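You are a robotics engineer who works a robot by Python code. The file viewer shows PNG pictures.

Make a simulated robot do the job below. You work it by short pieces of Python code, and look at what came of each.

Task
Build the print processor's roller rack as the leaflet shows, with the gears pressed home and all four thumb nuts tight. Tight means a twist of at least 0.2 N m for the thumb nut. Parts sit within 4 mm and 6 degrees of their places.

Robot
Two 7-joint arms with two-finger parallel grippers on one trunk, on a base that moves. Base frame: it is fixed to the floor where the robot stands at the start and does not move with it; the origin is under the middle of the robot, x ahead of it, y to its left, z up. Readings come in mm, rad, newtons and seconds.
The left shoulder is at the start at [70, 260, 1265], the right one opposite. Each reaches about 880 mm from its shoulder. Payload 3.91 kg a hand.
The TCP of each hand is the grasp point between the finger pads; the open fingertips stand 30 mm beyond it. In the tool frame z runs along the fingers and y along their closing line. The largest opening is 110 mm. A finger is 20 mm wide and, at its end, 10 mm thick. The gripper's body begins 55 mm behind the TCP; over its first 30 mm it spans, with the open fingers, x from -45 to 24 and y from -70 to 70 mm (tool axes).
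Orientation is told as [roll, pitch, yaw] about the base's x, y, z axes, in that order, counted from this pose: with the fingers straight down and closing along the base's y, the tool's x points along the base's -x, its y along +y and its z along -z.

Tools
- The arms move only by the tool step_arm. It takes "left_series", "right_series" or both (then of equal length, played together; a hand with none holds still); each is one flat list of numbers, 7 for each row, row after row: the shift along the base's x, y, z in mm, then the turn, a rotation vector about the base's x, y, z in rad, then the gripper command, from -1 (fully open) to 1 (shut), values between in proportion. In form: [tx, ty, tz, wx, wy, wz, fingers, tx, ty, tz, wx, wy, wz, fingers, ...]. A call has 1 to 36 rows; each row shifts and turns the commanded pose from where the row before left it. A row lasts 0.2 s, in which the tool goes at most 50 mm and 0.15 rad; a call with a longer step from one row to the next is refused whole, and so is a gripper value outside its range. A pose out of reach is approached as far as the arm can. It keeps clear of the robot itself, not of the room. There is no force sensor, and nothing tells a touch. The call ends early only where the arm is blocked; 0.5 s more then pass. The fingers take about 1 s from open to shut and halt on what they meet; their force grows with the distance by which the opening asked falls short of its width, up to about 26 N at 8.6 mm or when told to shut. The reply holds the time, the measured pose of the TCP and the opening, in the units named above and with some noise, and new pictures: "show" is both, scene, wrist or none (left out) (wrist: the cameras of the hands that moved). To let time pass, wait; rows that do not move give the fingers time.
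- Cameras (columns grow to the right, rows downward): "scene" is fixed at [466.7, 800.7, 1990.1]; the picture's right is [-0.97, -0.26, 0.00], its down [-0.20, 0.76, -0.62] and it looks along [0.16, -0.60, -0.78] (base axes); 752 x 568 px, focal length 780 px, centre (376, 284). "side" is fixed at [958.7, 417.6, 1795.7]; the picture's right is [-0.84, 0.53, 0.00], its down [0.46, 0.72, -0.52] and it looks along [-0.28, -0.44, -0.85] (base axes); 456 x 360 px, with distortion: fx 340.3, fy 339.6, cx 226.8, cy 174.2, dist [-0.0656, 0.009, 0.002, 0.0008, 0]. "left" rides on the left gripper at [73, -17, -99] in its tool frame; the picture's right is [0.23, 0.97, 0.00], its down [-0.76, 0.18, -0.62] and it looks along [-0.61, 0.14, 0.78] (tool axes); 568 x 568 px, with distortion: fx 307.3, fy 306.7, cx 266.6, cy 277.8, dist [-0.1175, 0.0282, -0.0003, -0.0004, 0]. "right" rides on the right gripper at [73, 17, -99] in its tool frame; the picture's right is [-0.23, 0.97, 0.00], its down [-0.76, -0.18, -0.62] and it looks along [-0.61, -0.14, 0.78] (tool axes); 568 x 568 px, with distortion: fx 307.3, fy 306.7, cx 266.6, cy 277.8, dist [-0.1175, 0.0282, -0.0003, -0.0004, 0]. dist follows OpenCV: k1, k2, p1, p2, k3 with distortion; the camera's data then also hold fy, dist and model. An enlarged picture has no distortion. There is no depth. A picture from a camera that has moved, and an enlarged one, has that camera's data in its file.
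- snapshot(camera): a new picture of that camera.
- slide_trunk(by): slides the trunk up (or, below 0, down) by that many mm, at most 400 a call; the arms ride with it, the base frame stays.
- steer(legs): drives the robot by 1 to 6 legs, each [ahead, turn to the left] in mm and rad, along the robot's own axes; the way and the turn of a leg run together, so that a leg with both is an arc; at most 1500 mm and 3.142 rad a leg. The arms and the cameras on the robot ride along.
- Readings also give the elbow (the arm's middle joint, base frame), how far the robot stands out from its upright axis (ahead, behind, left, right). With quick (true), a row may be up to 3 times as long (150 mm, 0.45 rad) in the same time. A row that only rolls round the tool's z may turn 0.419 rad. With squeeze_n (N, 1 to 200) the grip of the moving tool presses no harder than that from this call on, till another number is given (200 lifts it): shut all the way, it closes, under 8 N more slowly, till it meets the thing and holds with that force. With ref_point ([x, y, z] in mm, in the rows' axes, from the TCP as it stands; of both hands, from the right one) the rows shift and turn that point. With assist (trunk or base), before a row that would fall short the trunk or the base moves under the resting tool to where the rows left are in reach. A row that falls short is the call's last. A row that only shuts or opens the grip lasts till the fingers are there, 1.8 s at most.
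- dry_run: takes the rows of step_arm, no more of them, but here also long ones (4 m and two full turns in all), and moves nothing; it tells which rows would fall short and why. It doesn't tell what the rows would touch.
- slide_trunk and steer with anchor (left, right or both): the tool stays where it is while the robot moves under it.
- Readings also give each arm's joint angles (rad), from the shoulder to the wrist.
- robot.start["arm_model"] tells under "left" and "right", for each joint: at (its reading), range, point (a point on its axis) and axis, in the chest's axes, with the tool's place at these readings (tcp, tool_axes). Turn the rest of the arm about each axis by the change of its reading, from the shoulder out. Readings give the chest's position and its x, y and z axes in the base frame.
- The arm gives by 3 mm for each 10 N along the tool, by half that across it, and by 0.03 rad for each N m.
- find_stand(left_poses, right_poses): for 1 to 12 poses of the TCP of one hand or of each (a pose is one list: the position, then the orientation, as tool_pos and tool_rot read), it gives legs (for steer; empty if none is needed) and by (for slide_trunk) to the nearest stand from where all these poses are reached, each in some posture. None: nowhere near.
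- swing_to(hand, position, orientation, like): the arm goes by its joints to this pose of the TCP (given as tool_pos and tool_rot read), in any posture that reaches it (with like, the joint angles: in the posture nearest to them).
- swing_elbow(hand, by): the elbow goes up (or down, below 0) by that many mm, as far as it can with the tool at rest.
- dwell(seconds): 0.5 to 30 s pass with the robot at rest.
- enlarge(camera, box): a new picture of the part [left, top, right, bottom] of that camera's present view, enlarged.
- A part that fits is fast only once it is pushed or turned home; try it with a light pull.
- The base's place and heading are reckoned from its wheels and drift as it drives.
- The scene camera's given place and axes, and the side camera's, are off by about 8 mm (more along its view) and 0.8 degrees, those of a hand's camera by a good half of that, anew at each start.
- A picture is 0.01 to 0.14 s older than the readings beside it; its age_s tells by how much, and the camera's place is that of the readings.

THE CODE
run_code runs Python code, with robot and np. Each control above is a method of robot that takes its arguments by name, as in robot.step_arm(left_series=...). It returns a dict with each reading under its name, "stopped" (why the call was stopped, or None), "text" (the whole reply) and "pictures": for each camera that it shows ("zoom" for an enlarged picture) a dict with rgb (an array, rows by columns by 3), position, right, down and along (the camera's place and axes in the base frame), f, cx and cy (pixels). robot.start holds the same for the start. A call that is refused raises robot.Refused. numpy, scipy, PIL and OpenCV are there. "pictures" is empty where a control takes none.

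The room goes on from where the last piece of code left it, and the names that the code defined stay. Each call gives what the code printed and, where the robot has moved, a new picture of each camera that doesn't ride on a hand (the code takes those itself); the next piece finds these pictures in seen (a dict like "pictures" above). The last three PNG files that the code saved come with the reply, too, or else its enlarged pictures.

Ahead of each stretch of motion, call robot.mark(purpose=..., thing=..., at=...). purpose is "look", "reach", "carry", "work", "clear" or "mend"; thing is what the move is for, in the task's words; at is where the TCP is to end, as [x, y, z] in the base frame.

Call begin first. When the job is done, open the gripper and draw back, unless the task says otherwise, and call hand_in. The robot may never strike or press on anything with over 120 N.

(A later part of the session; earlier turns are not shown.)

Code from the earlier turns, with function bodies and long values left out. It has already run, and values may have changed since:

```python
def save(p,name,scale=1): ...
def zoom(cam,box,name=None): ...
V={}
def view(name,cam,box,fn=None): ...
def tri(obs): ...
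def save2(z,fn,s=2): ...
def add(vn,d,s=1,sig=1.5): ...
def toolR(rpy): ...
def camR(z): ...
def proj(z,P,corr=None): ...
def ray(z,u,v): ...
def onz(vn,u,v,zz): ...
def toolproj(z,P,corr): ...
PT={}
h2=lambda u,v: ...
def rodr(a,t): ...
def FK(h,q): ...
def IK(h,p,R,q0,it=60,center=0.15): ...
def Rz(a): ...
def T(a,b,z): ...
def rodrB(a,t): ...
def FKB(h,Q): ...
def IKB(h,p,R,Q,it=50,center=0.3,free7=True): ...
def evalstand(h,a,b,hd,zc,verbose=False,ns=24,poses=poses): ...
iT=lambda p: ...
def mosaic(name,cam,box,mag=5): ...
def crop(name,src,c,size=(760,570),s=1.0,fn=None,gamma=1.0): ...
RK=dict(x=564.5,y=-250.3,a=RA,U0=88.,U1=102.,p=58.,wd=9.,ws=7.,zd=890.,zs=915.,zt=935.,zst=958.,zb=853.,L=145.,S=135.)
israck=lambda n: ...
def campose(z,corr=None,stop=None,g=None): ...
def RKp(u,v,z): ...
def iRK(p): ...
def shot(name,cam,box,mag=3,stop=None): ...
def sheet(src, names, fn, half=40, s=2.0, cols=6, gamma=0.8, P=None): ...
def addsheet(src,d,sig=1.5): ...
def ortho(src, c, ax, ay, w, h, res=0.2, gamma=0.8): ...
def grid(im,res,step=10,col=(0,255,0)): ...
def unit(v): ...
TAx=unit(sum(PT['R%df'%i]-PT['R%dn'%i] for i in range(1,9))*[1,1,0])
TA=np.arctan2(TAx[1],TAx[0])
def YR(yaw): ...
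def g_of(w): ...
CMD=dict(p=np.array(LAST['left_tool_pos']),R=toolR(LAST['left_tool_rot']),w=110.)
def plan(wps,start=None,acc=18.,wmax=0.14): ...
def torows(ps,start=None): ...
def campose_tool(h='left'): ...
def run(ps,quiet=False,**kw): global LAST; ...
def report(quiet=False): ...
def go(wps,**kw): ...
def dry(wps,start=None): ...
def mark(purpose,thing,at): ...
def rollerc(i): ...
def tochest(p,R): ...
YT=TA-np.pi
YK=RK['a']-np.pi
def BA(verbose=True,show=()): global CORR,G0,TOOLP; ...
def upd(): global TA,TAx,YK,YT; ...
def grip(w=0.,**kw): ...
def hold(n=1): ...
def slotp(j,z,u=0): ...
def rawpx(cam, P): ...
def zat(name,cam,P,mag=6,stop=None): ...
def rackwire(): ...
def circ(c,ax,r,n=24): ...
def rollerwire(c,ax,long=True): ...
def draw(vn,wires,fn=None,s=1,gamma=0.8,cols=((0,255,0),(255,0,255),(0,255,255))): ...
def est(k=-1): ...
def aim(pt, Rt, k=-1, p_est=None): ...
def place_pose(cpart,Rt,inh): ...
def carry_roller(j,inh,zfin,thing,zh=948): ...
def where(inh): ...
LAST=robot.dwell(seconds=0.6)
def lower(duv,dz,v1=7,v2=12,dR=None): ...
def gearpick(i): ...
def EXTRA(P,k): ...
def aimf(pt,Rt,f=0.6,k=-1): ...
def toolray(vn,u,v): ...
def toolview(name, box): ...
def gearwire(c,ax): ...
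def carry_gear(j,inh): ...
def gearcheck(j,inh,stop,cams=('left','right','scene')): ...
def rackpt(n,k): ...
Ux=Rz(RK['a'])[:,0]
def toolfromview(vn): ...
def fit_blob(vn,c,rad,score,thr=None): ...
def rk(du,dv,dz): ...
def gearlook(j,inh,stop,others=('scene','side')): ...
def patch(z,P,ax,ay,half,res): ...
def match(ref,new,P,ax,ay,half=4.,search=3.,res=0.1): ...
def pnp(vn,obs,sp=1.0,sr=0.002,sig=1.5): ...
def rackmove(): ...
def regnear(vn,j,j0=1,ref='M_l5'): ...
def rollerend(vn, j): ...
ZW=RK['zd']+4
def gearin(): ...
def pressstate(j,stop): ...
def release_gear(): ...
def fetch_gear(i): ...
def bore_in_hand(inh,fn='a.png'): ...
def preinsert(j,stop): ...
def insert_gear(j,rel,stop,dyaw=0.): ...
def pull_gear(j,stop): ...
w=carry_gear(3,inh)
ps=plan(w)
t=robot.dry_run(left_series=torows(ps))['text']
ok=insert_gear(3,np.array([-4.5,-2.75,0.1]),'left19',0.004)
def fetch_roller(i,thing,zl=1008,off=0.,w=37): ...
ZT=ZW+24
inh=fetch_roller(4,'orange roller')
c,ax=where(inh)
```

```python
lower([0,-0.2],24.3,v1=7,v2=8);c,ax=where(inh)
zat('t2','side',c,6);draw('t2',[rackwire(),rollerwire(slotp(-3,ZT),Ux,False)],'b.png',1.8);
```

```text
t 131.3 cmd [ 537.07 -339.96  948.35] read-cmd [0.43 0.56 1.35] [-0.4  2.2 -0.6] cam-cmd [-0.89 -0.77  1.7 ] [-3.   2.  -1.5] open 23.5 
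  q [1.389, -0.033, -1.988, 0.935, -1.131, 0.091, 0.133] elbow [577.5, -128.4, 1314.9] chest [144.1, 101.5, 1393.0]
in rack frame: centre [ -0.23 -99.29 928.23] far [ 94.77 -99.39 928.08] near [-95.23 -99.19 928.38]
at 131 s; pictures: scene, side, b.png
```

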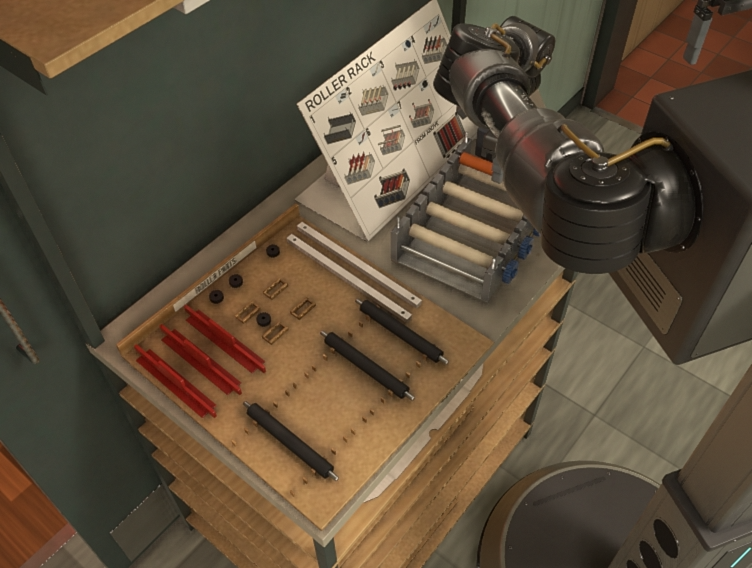

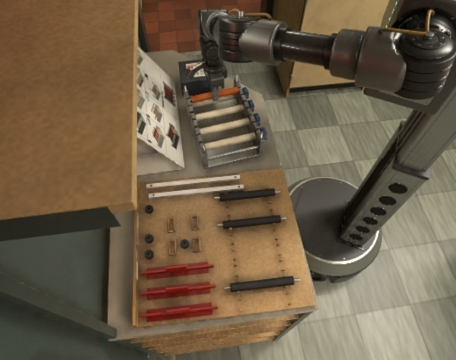

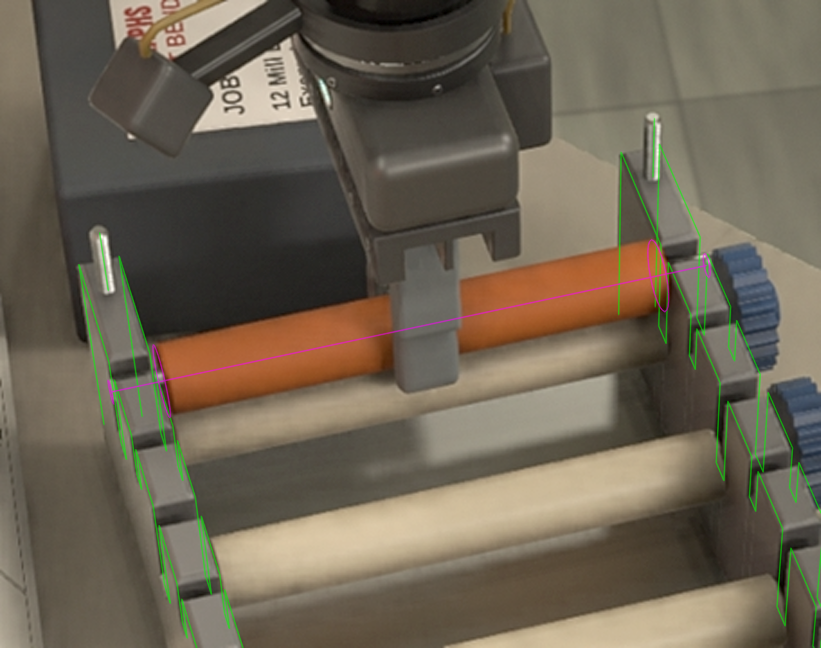

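```python
mark('clear','orange roller',CMD['p']);grip(35,quiet=True)
inh=fetch_roller(1,'black roller',off=9,w=35)
carry_roller(-1,inh,ZT,'black roller',951);c,ax=where(inh)
zat('t2','side',c,6);draw('t2',[rackwire(),rollerwire(c,ax,False)],'b.png',2.2,0.6);
zat('t1','scene',c+ax*90,6);draw('t1',[rackwire(),rollerwire(c,ax,False)],'c.png',1.2,0.6);
```

```text
t 135.8 cmd [632.97  38.56 891.97] read-cmd [-0.07 -0.36  0.33] [2.2 0.1 5.9] cam-cmd [ 0.17 -1.09  0.9 ] [ 1.8 -0.7  4.5] open 35.0 
  q [1.232, 0.951, -2.094, 2.014, -0.89, -0.496, -0.117] elbow [761.7, 183.1, 1292.4] chest [144.8, 101.5, 1388.9]
t 136.4 cmd [632.97  38.56 891.97] read-cmd [-0.67  0.54  0.63] [ 1.8 -0.8  3.9] cam-cmd [-0.2  -0.82  1.57] [1.5 0.2 3.1] open 23.2 
  q [1.232, 0.949, -2.094, 2.016, -0.892, -0.497, -0.115] elbow [761.7, 183.1, 1292.4] chest [144.8, 101.8, 1388.9]
in hand [ 9.   -0.41 22.36]
t 139.9 cmd [ 546.69 -274.    973.36] read-cmd [-1.39 -1.8   1.14] [ 0.4 -2.2  0.4] cam-cmd [-1.71 -1.77  0.09] [ 1.7 -6.2  1.1] open 23.2 
  q [1.452, 0.178, -1.946, 1.389, -1.162, -0.049, 0.332] elbow [644.3, -86.5, 1334.5] chest [144.0, 99.9, 1392.0]
in rack frame: centre [ -0.93 -35.04 951.65] far [ 94.07 -34.97 952.01] near [-95.93 -35.11 951.29]
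at 140 s; pictures: scene, side, b.png, c.png
```

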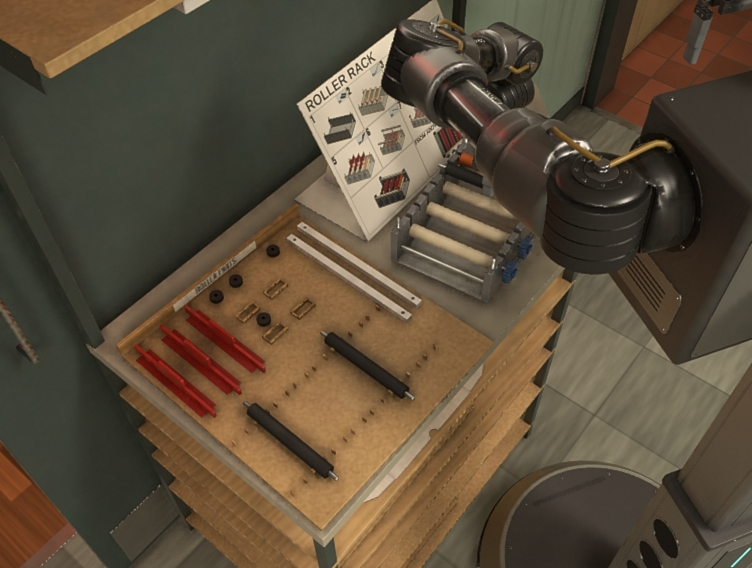

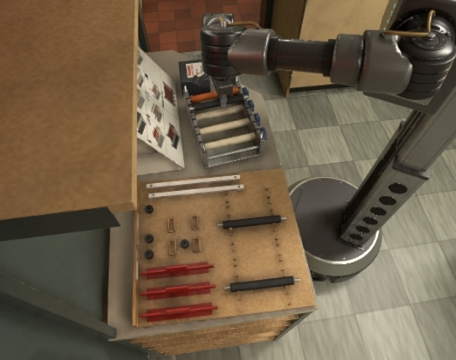

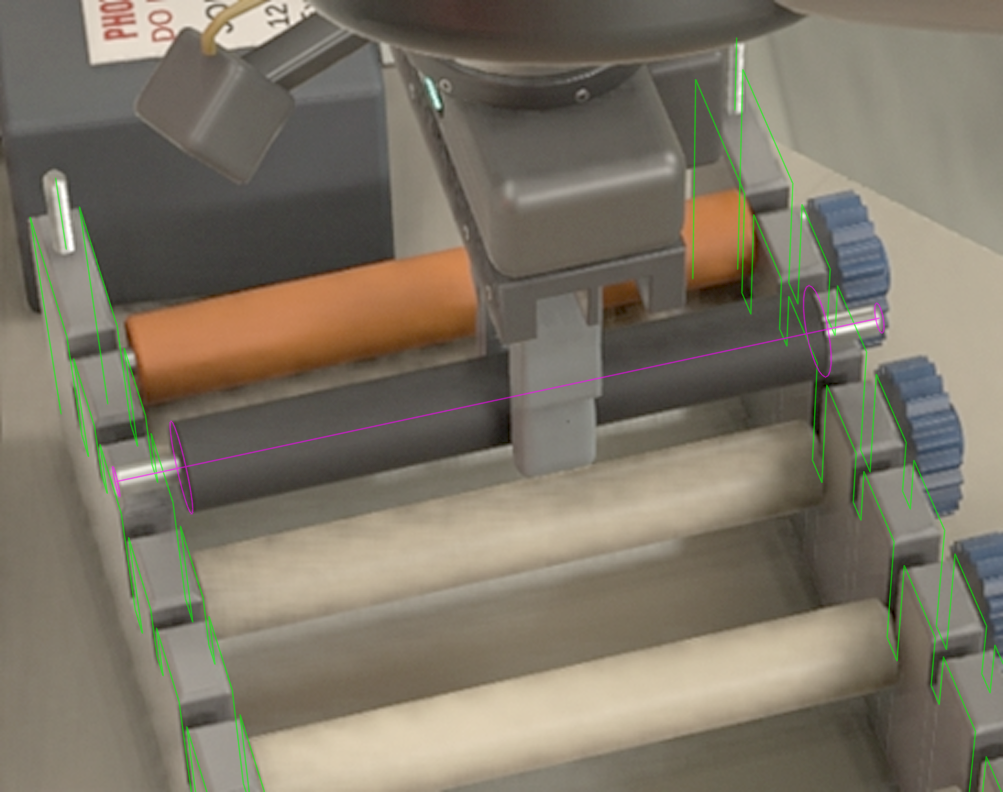

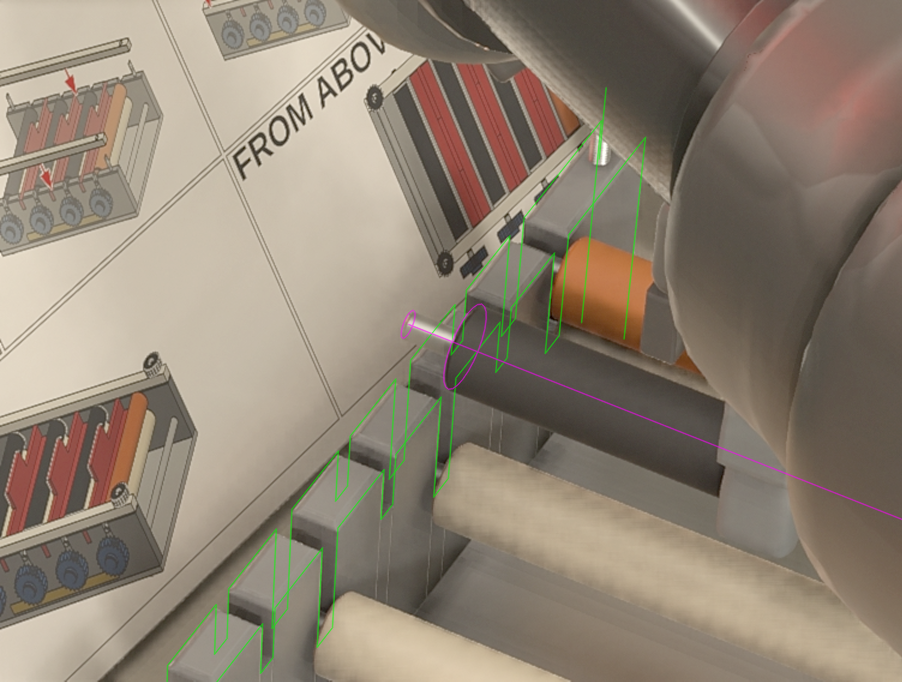

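```python
lower([0.7,1.8],23.6,v1=7,v2=8);c,ax=where(inh)
zat('t2','side',c,6);draw('t2',[rackwire(),rollerwire(slotp(-1,ZT),Ux,False)],'a.png',1.8,0.6);
if abs(c[2]-ZT)<1.8:
    mark('clear','black roller',CMD['p']);grip(37,quiet=True)
    inh=fetch_roller(3,'black roller')
    carry_roller(1,inh,ZT,'black roller',951);c,ax=where(inh)
    zat('t2','side',c,6);draw('t2',[rackwire(),rollerwire(c,ax,False)],'b.png',2.2,0.6);
    zat('t1','scene',c+ax*60,6);draw('t1',[rackwire(),rollerwire(c,ax,False)],'c.png',1.2,0.6);
```

```text
t 141.1 cmd [ 547.84 -272.46  949.76] read-cmd [-1.54 -0.74  1.44] [ 2.9 -0.8  0.4] cam-cmd [-0.08 -2.    2.6 ] [ 0.5 -2.   0.7] open 23.2 
  q [1.41, 0.171, -1.963, 1.344, -1.129, -0.065, 0.297] elbow [642.8, -83.7, 1319.2] chest [144.2, 99.9, 1392.1]
in rack frame: centre [  0.31 -32.65 929.43] far [ 95.31 -32.6  929.51] near [-94.69 -32.7  929.35]
t 145.8 cmd [679.79 118.3  892.16] read-cmd [-0.09  1.2  -0.16] [ 2.7 -1.3 -0.1] cam-cmd [ 1.48 -0.58  0.09] [ 4.  -1.5  1.3] open 37.3 
  q [1.225, 1.196, -2.154, 1.988, -0.749, -0.447, -0.422] elbow [763.5, 273.4, 1320.4] chest [144.2, 99.4, 1391.6]
t 146.5 cmd [679.79 118.3  892.16] read-cmd [ 0.81 -0.2   0.24] [ 2.7 -1.3 -0.1] cam-cmd [-0.18 -0.29  0.43] [ 0.2 -2.9  1.8] open 23.4 
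  q [1.227, 1.196, -2.154, 1.993, -0.75, -0.447, -0.419] elbow [757.5, 273.2, 1319.8] chest [144.1, 99.4, 1391.6]
in hand [-0.47  0.29 21.65]
t 150.2 cmd [ 573.52 -213.05  972.65] read-cmd [-2.12 -1.05  0.35] [ 1.7 -1.5  0.4] cam-cmd [-1.01 -2.51  0.32] [ 0.6 -4.5  0.9] open 23.4 
  q [1.452, 0.349, -1.958, 1.616, -1.15, -0.131, 0.368] elbow [687.9, -38.4, 1341.1] chest [144.5, 99.9, 1393.4]
in rack frame: centre [ -0.97  30.87 951.33] far [ 94.03  30.93 951.58] near [-95.97  30.81 951.09]
at 150 s; pictures: scene, side, a.png, b.png, c.png
```

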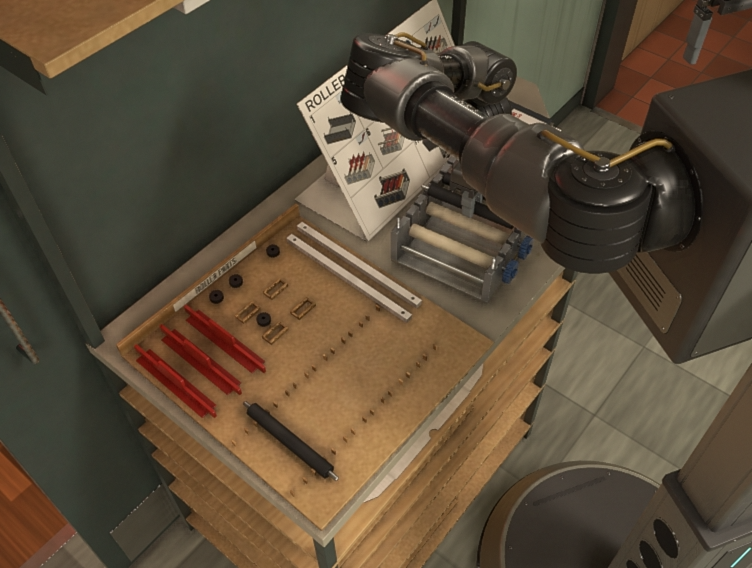

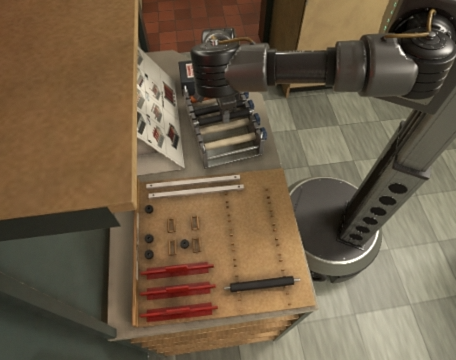

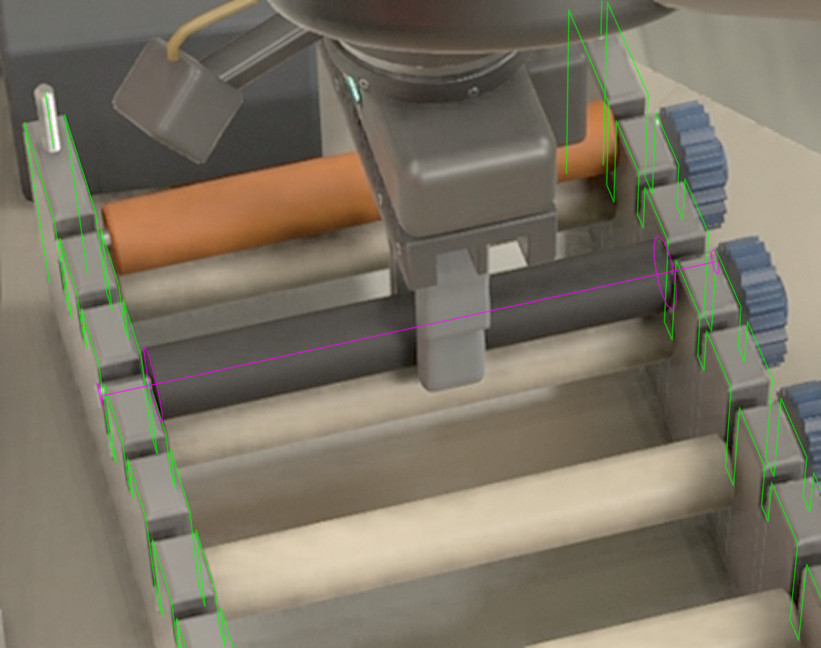

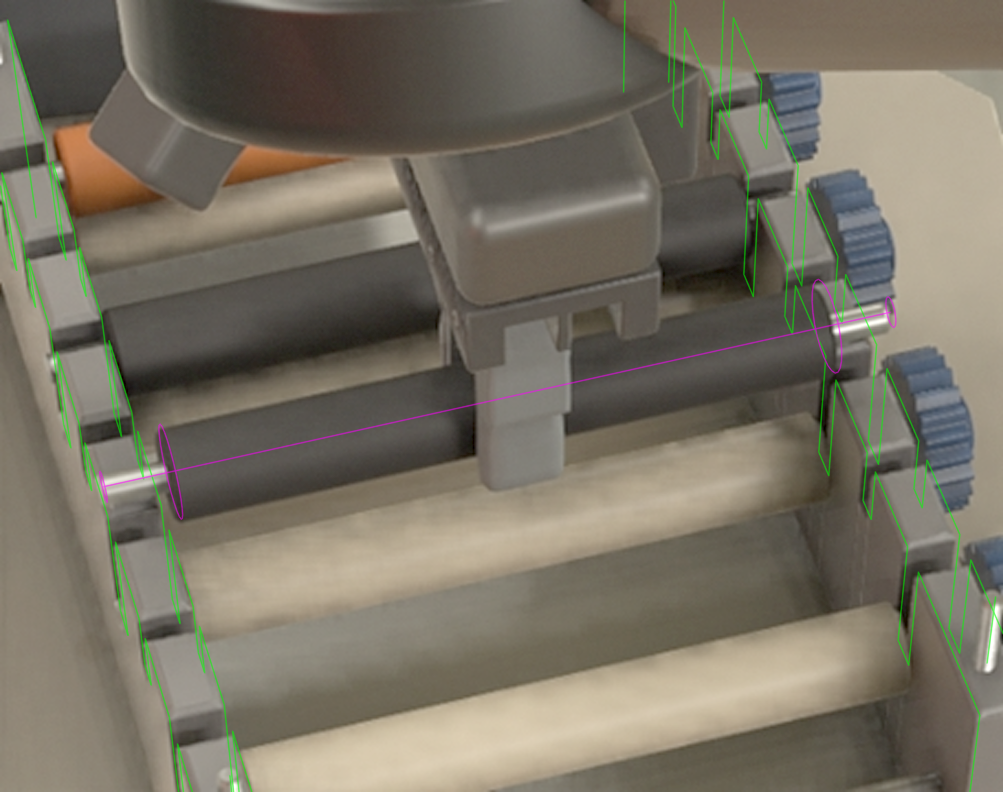

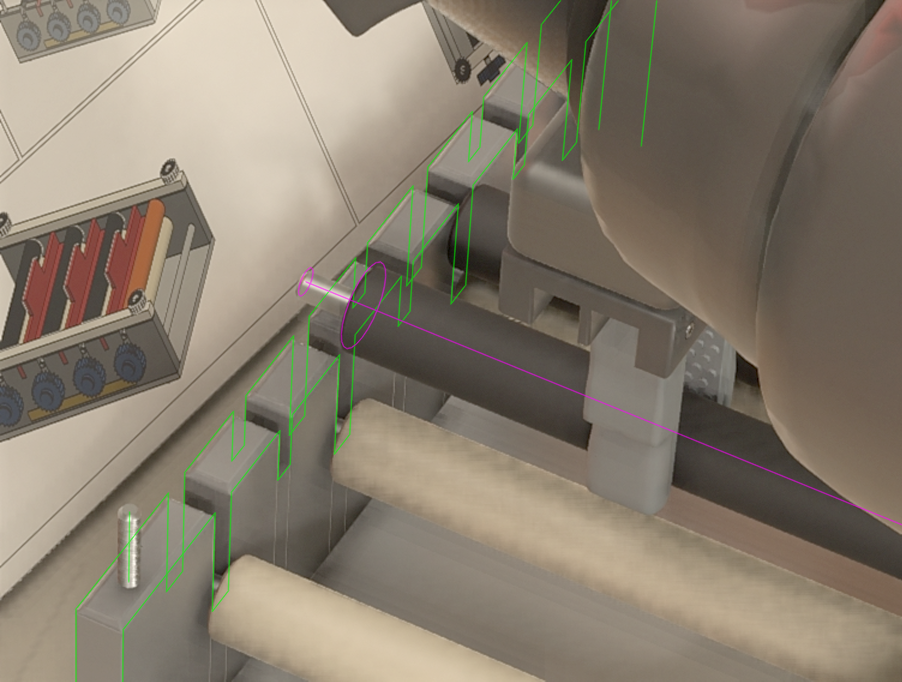

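```python
lower([0.3,1.6],23.5,v1=7,v2=8);c,ax=where(inh)
zat('t2','side',c,6);draw('t2',[rackwire(),rollerwire(slotp(1,ZT),Ux,False)],'a.png',1.8,0.6);
if abs(c[2]-ZT)<1.8:
    mark('clear','black roller',CMD['p']);grip(37,quiet=True)
    inh=fetch_roller(7,'black roller')
    carry_roller(3,inh,ZT,'black roller',951);c,ax=where(inh)
    zat('t2','side',c,6);draw('t2',[rackwire(),rollerwire(c,ax,False)],'b.png',2.2,0.6);
    zat('t1','scene',c,5.5);draw('t1',[rackwire(),rollerwire(c,ax,False)],'c.png',1.3,0.6);
```

```text
t 151.3 cmd [ 574.24 -211.59  949.15] read-cmd [-1.34 -0.61  1.85] [ 1.7 -1.5  2.4] cam-cmd [-1.77 -0.91  2.07] [ 0.3 -1.1  1.1] open 23.4 
  q [1.41, 0.344, -1.97, 1.573, -1.117, -0.152, 0.332] elbow [687.4, -39.4, 1323.6] chest [144.3, 99.8, 1393.5]
in rack frame: centre [ -0.97  33.44 929.46] far [ 94.03  33.6  929.56] near [-95.97  33.27 929.37]
t 156.4 cmd [757.71 284.4  891.99] read-cmd [-1.71 -1.   -0.09] [ 1.8 -0.8 -0.1] cam-cmd [-0.56 -0.94  1.01] [ 0.7 -2.9 -0.9] open 37.1 
  q [1.25, 1.548, -2.306, 1.77, -0.525, -0.18, -0.941] elbow [717.5, 397.0, 1362.2] chest [145.3, 99.0, 1391.3]
t 157.2 cmd [757.71 284.4  891.99] read-cmd [-0.51 -0.3   0.91] [ 4.  -0.8 -0.1] cam-cmd [-0.13  1.    1.39] [ 1.5 -2.1 -1.8] open 23.1 
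  q [1.251, 1.548, -2.302, 1.77, -0.532, -0.18, -0.941] elbow [717.5, 397.0, 1362.2] chest [144.8, 100.2, 1390.9]
in hand [ 0.52 -0.52 22.31]
t 161.3 cmd [ 590.27 -149.29  973.31] read-cmd [-0.27 -1.21  0.49] [2.5 1.4 3.4] cam-cmd [-0.17 -1.9  -1.18] [ 3.3 -2.4  3.4] open 23.1 
  q [1.436, 0.517, -1.946, 1.82, -1.168, -0.218, 0.391] elbow [725.1, 15.3, 1332.9] chest [144.2, 100.9, 1391.9]
in rack frame: centre [  0.2   97.39 950.65] far [ 95.2   97.71 950.63] near [-94.8   97.07 950.68]
at 161 s; pictures: scene, side, a.png, b.png, c.png
```

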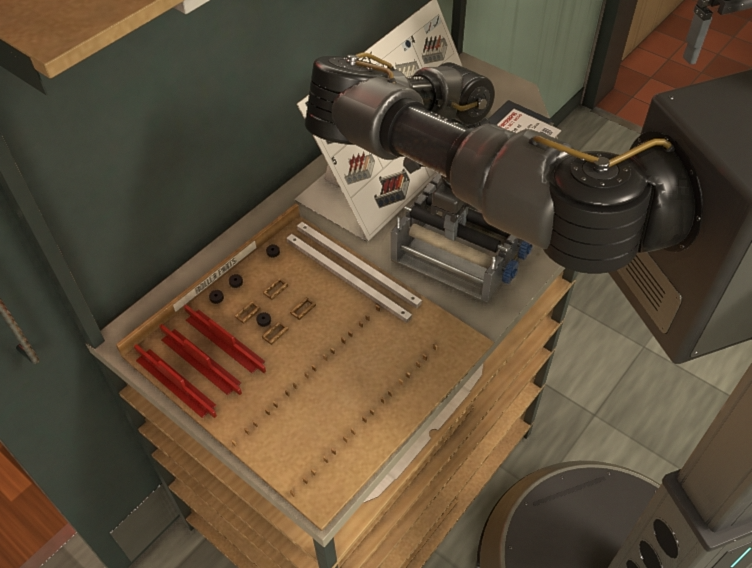

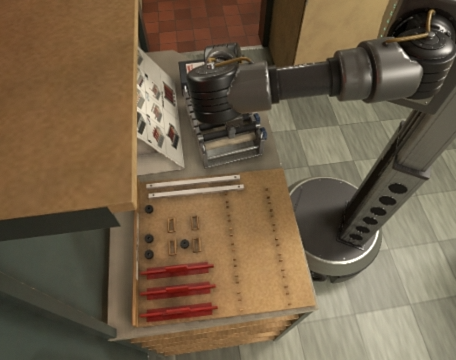

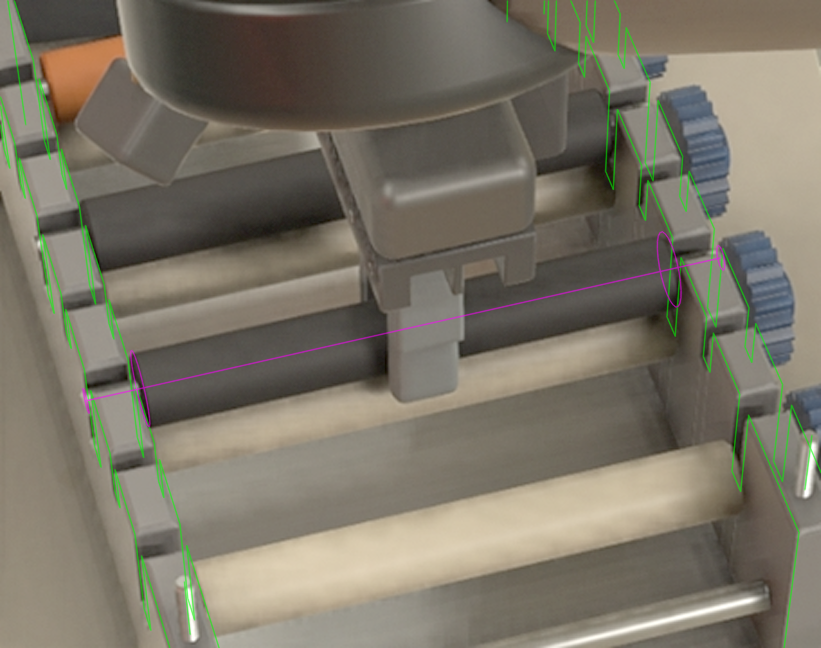

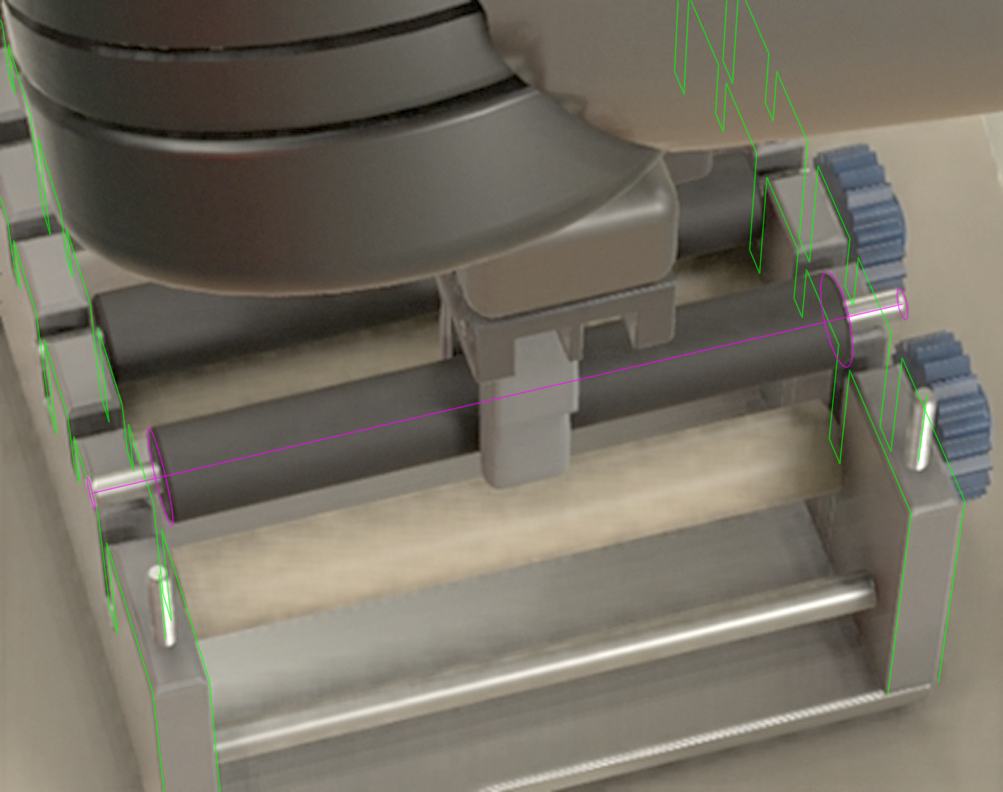

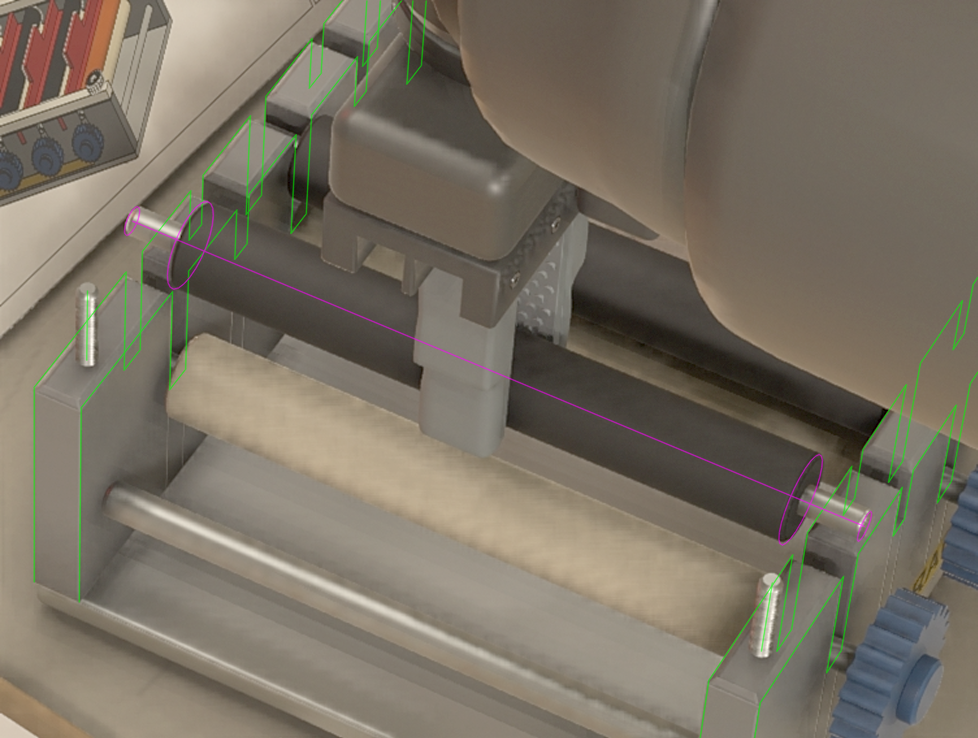

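```python
lower([-0.1,1.2],22.6,v1=7,v2=8,dR=Rz(-0.003));c,ax=where(inh)
zat('t1','scene',c,5.5);draw('t1',[rackwire(),rollerwire(slotp(3,ZT),Ux,False)],'a.png',1.0,0.6);
shot('M_sc4','scene',[125,295,280,425],6);shot('M_si4','side',[130,255,228,328],6)
crop('c20','M_sc4',T(790,570,875),(1000,850),1.0,'b.png',0.65);crop('c21','M_si4',T(790,570,875),(1100,850),2.0,'c.png',0.65);
```

```text
t 162.3 cmd [ 590.5  -148.1   950.71] read-cmd [-1.3  -0.4   0.89] [3.4 1.1 6.4] cam-cmd [-0.07 -1.71  1.32] [2.6 0.3 5.9] open 23.1 
  q [1.391, 0.51, -1.958, 1.777, -1.136, -0.244, 0.353] elbow [720.1, 16.9, 1318.6] chest [144.2, 101.0, 1391.8]
in rack frame: centre [ -0.51  98.94 929.51] far [ 94.49  99.24 929.36] near [-95.51  98.64 929.65]
at 162 s; pictures: scene, side, a.png, b.png, c.png
```

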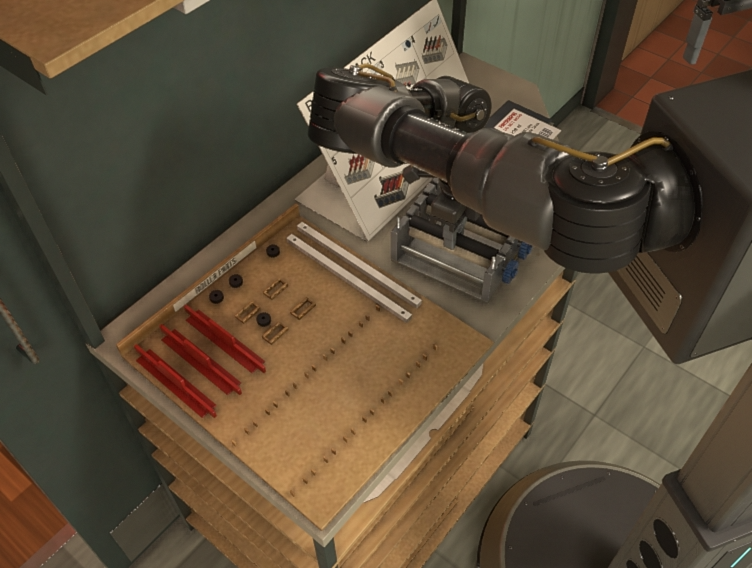

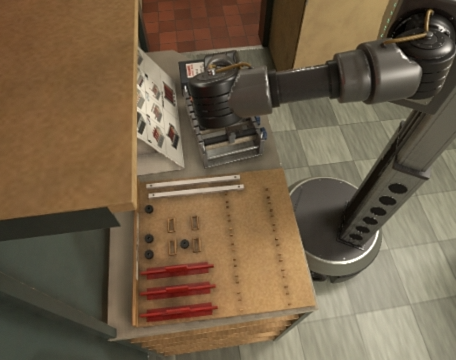

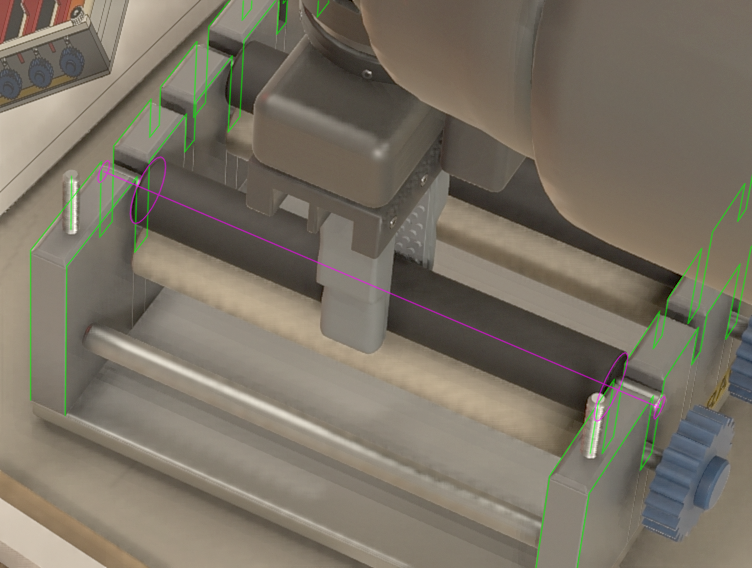

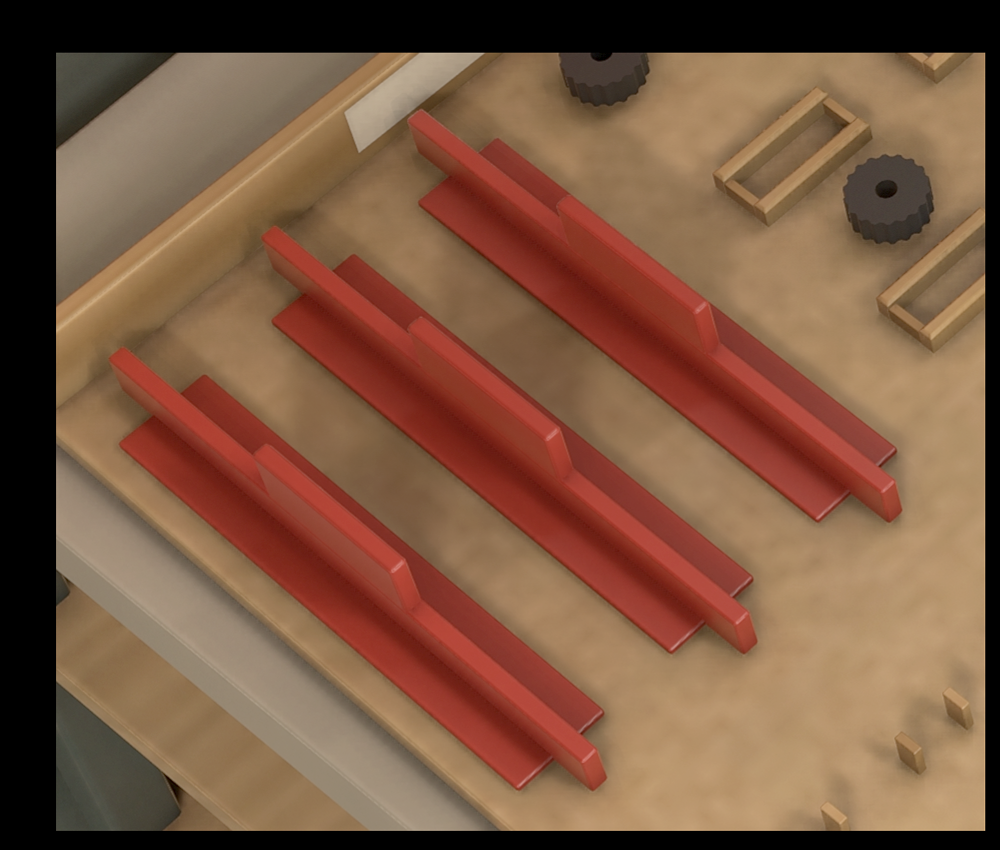

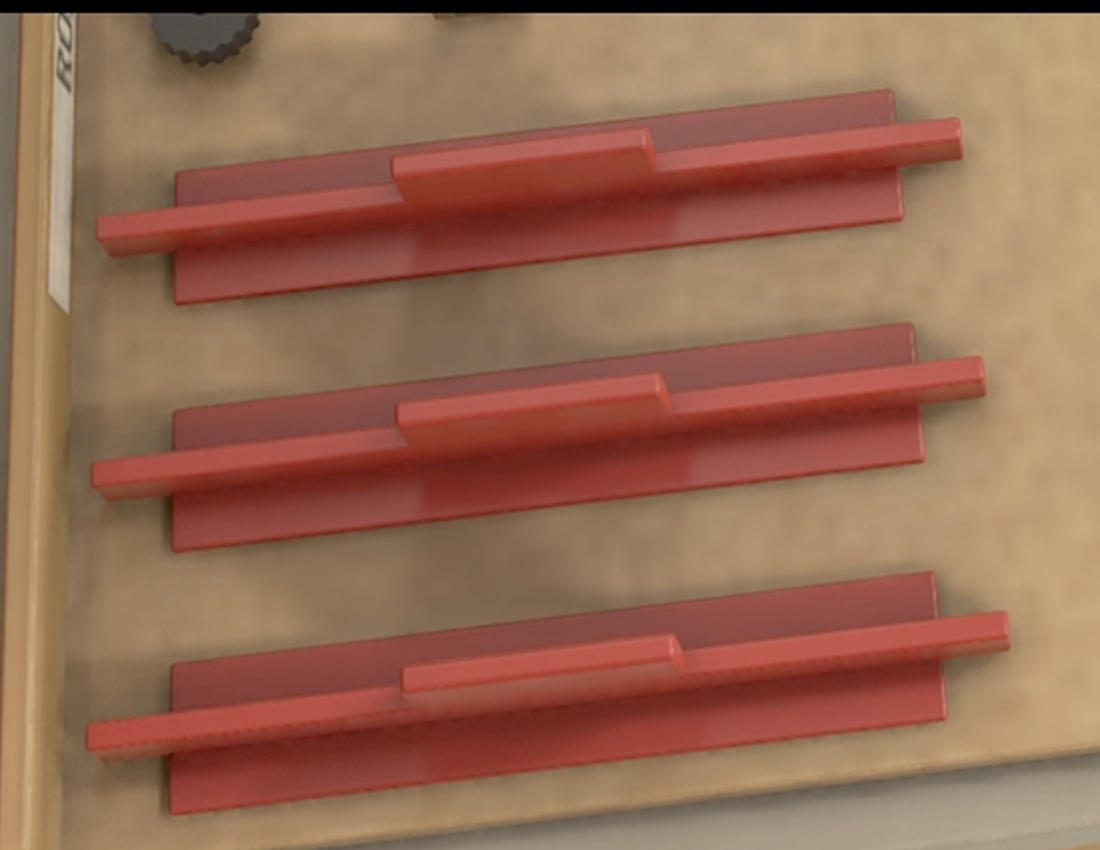

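```python
gd={1:dict(wf=((414,115),(98,226)),wn=((886,483),(958,129)),tf=((564,201),(393,168)),tn=((700,306),(646,140)),fp=((418,204),(176,303)),fm=((498,139),(175,173)),nm=((896,450),(892,90)),np=((817,519),(902,217))),
2:dict(wf=((268,232),(92,473)),wn=((741,616),(980,367)),tf=((414,323),(397,413)),tn=((552,431),(661,385)),fp=((272,322),(174,550)),fm=((353,254),(173,411)),nm=((753,578),(912,323)),np=((671,650),(922,460))),
3:dict(wf=((116,355),(87,736)),wn=((590,752),(1005,622)),tf=((260,450),(403,680)),tn=((398,562),(674,646)),fp=((119,443),(171,812)),fm=((205,375),(171,664)),nm=((604,712),(934,572)),np=((518,787),(944,716)))}
for i in gd:
    for k,(a,b) in gd[i].items():
        add('c20',{'U%d%s'%(i,k):a},sig=2);add('c21',{'U%d%s'%(i,k):b},sig=3)
add('c17',{'U1tf':(220,468),'U1tn':(261,722),'U1fm':(378,62)},sig=4)
BA()
for i in gd: print(i,{k:iT(PT['U%d%s'%(i,k)]).tolist() for k in gd[i]})
print({n:iT(PT[n]).tolist() for n in PT if n[0] in 'NB'},np.degrees(TA))
```

```text
rms 0.5726679753905269 tool [  9.81  23.67 -63.77  25.13  45.75  -0.04] G0 [-0.03 -3.85] 0.721202827530369
scene [2.14 0.43 6.41] [ 0.04 -0.68  0.5 ] [2.   1.86 1.39] [0.07 0.08 0.07]
side [ 2.27  2.44 -8.62] [ 0.27 -0.27  0.24] [2.   1.6  1.22] [0.07 0.1  0.08]
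left [1.51 1.64 0.02] [-0.02 -0.53  0.39] [0.21 0.47 0.76] [0.08 0.07 0.06]
right [-0.75 -5.06 -4.81] [-0.17  0.3  -0.17] [0.21 0.48 0.77] [0.07 0.06 0.06]
{'x': (564.25, 0.33), 'y': (-244.69, 0.34), 'a': (-15.59, 0.06), 'U0': (88.1, 0.11), 'U1': (101.9, 0.12), 'p': (65.92, 0.08), 'wd': (8.47, 0.14), 'ws': (6.61, 0.11), 'zd': (900.0, 0.91), 'zs': (918.82, 0.9), 'zt': (937.35, 0.91), 'zst': (963.21, 0.9), 'zb': (861.06, 0.93), 'L': (149.82, 0.18), 'S': (135.1, 0.14), 'dy': (0.61, 0.18)}
left0 [-0.23 -0.07  0.36] [ 0.04 -0.94 -0.46]
left1 [0.25 0.47 0.48] [ 0.83 -0.23 -1.3 ]
left17 [-0.09  0.01 -0.15] [-0.04 -0.03 -0.2 ]
left2 [ 0.26 -0.03  0.01] [ 0.99 -0.86  0.16]
left4 [-0.33 -0.23 -0.4 ] [-0.41  0.05  0.25]
left5 [-0.18  0.15 -0.84] [-0.67 -0.27 -0.21]
right0 [0.26 0.01 0.34] [-0.16 -0.61 -0.25]
right1 [0.04 0.11 0.3 ] [ 0.75 -1.15  0.87]
right4 [ 0.06 -0.47 -0.18] [-1.36  0.08 -0.34]
[('Kni0+', 'c1', [3.0, 0.3]), ('Snl', 'c3', [-0.0, -2.3])]
1 {'wf': [893.4, 513.0, 875.0], 'wn': [691.3, 513.5, 876.6], 'tf': [821.4, 513.2, 895.1], 'tn': [763.4, 513.2, 895.6], 'fp': [878.3, 528.6, 859.6], 'fm': [878.9, 497.2, 859.2], 'nm': [706.5, 497.4, 859.8], 'np': [706.7, 528.3, 860.2]}
2 {'wf': [893.8, 568.8, 874.3], 'wn': [691.5, 568.8, 875.3], 'tf': [821.5, 569.0, 895.6], 'tn': [762.3, 569.6, 898.4], 'fp': [878.1, 584.5, 860.0], 'fm': [878.6, 553.4, 860.2], 'nm': [706.5, 553.2, 859.9], 'np': [706.9, 584.1, 859.8]}
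3 {'wf': [893.8, 624.8, 873.5], 'wn': [691.3, 624.4, 875.7], 'tf': [821.1, 625.1, 896.1], 'tn': [762.5, 625.0, 898.4], 'fp': [877.9, 640.3, 861.3], 'fm': [878.5, 609.0, 859.8], 'nm': [706.4, 609.2, 859.9], 'np': [707.0, 639.9, 859.8]}
{'B1f': [864.6, 234.5, 869.4], 'B1n': [594.5, 234.7, 869.5], 'B2f': [857.7, 270.4, 869.4], 'B2n': [587.6, 271.1, 869.5], 'N1': [870.5, 316.0, 871.8], 'N2': [870.6, 412.1, 871.9], 'N3': [870.6, 460.0, 871.9], 'N4': [767.9, 440.0, 871.9]} -25.126189948039276
at 162 s; pictures: none, as the robot has not moved
```

```python
Ux=Rz(RK['a'])[:,0];Vx=np.cross([0,0,1],Ux);ZTRAY=858.6
GU={1:T(792.5,513.1,ZTRAY),2:T(792.5,568.9,ZTRAY),3:T(792.5,624.7,ZTRAY)}  # centre of each guide's underside
def guidewire(c,R):
    # R: columns = along, across, up
    W=[]
    for y in(-3,3): W.append(np.array([[-101.3,y,0],[-101.3,y,17],[-29.5,y,17],[-29.5,y,38],[29.5,y,38],[29.5,y,17],[101.3,y,17],[101.3,y,0]]))
    W.append(np.array([[-86,-15.7,1.5],[86,-15.7,1.5],[86,15.7,1.5],[-86,15.7,1.5],[-86,-15.7,1.5]]))
    return [c+w@R.T for w in W]
FLIP=np.diag([1.,-1,-1])
def fetch_guide(i):
    pick=GU[i]+[0,0,43];mark('reach','guide',pick);p0=CMD['p'].copy()
    w=[dict(p=p0+[0,0,22],v=20),dict(p=np.r_[p0[:2],1012],r=25),dict(p=np.r_[pick[:2],1008],yaw=YT,w=22,r=50),dict(p=pick+[0,0,35],v=35),dict(p=pick+[0,0,6],v=14),dict(p=pick,v=6)]
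    ps=plan(w);t=robot.dry_run(left_series=torows(ps))['text'];assert 'every row' in t,t
    run(ps);grip(0);assert 3<LAST['left_opening']<8
    pg=(est(-1)[0]+est(-2)[0])/2;Rg=est(-1)[1];inh=Rg.T@(GU[i]-pg);print('in hand',inh);inh[1]=0
    return inh
def carry_guide(j,inh):
    Rt=YR(YK);mark('carry','guide',place_pose(slotp(j,RK['zs']),Rt,inh));p0=CMD['p'].copy();h=place_pose(slotp(j,RK['zt']+5),Rt,inh)
    go([dict(p=p0+[0,0,20],v=20),dict(p=np.r_[p0[:2],1028],r=50),dict(p=np.r_[h[:2],1028],yaw=YK,r=22),dict(p=h+[0,0,12],v=18),dict(p=h,v=7)])
mark('clear','black roller',CMD['p']);grip(37,quiet=True)
inh=fetch_guide(1)
toolview('h',[130,0,430,300]);draw('h',[guidewire(inh,FLIP)],'a.png',1.7,0.6);
```

```text
t 167.4 cmd [935.38 128.04 901.6 ] read-cmd [-2.08 -1.24  0.5 ] [ 2.6  3.2 -3.1] cam-cmd [-1.06 -0.75  2.08] [ 2.7  1.9 -4.2] open 22.3 
  q [1.274, 1.059, -2.105, 0.988, -0.805, 0.274, -0.984] elbow [765.9, 221.1, 1312.8] chest [144.4, 101.7, 1390.5]
t 168.1 cmd [935.38 128.04 901.6 ] read-cmd [-1.88 -1.24  0.4 ] [ 2.6  3.2 -5.1] cam-cmd [-0.84 -0.72  1.97] [ 2.8  1.7 -4.3] open 5.3 
  q [1.272, 1.059, -2.105, 0.988, -0.805, 0.276, -0.984] elbow [765.9, 221.1, 1312.8] chest [144.4, 101.6, 1390.5]
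in hand [ 1.05 -1.46 44.24]
at 168 s; pictures: scene, side, a.png
```

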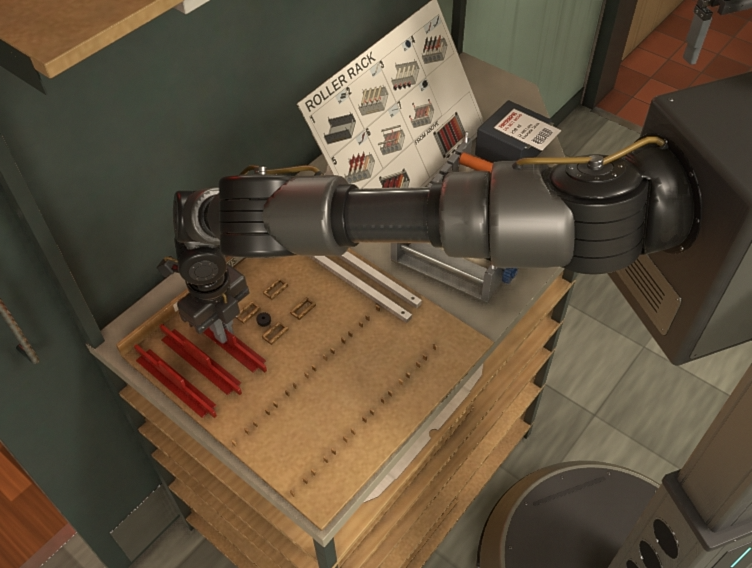

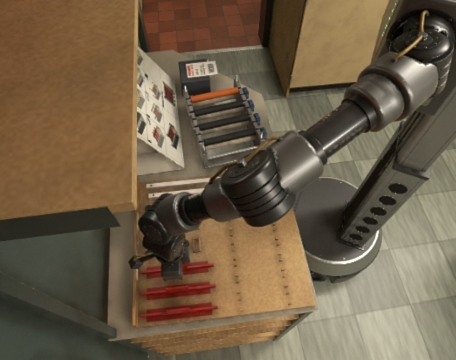

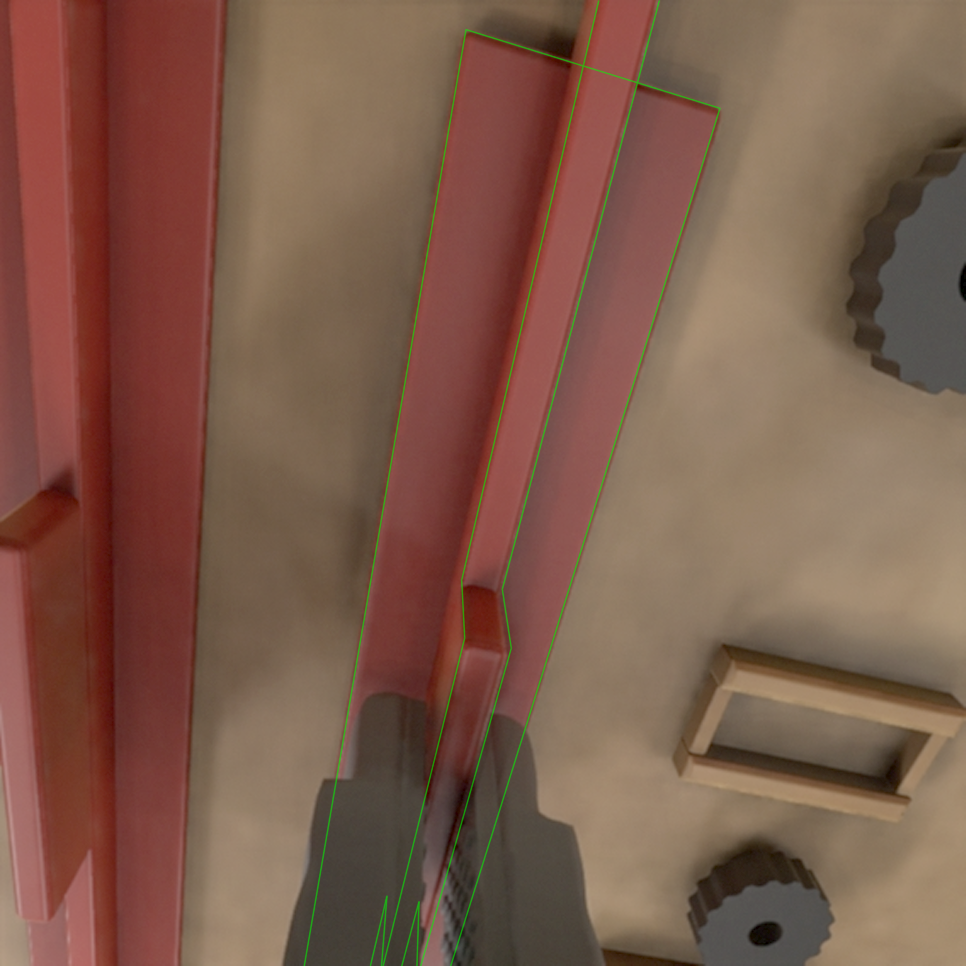

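```python
carry_guide(-2,inh)
def guidecheck(stop):
    p,R=est();c=p+R@inh;ax=R[:,0];print('in rack frame: centre',iRK(c),'far',iRK(c+ax*95),'near',iRK(c-ax*95));W=[rackwire(),guidewire(c,R@FLIP)]
    zat('t2','side',c,6);draw('t2',W,'a.png',2.2,0.6);zat('t1','scene',c+ax*80,6);draw('t1',W,'b.png',1.3,0.6)
    zat('t3','right',c-ax*95,6,'right4');draw('t3',W,'c.png',1.6,0.6);return c,ax
c,ax=guidecheck('x')
```

```text
t 172.8 cmd [ 545.52 -307.91  986.59] read-cmd [ 0.58 -0.89  1.61] [-1.7  1.5 -2.5] cam-cmd [ 0.23 -1.67  2.02] [ 0.1  0.2 -2.1] open 5.6 
  q [1.478, 0.099, -1.957, 1.237, -1.166, 0.037, 0.269] elbow [624.0, -106.6, 1347.2] chest [145.3, 100.0, 1392.9]
in rack frame: centre [  0.71 -67.1  944.17] far [ 95.71 -67.32 944.11] near [-94.29 -66.88 944.23]
at 173 s; pictures: scene, side, a.png, b.png, c.png
```

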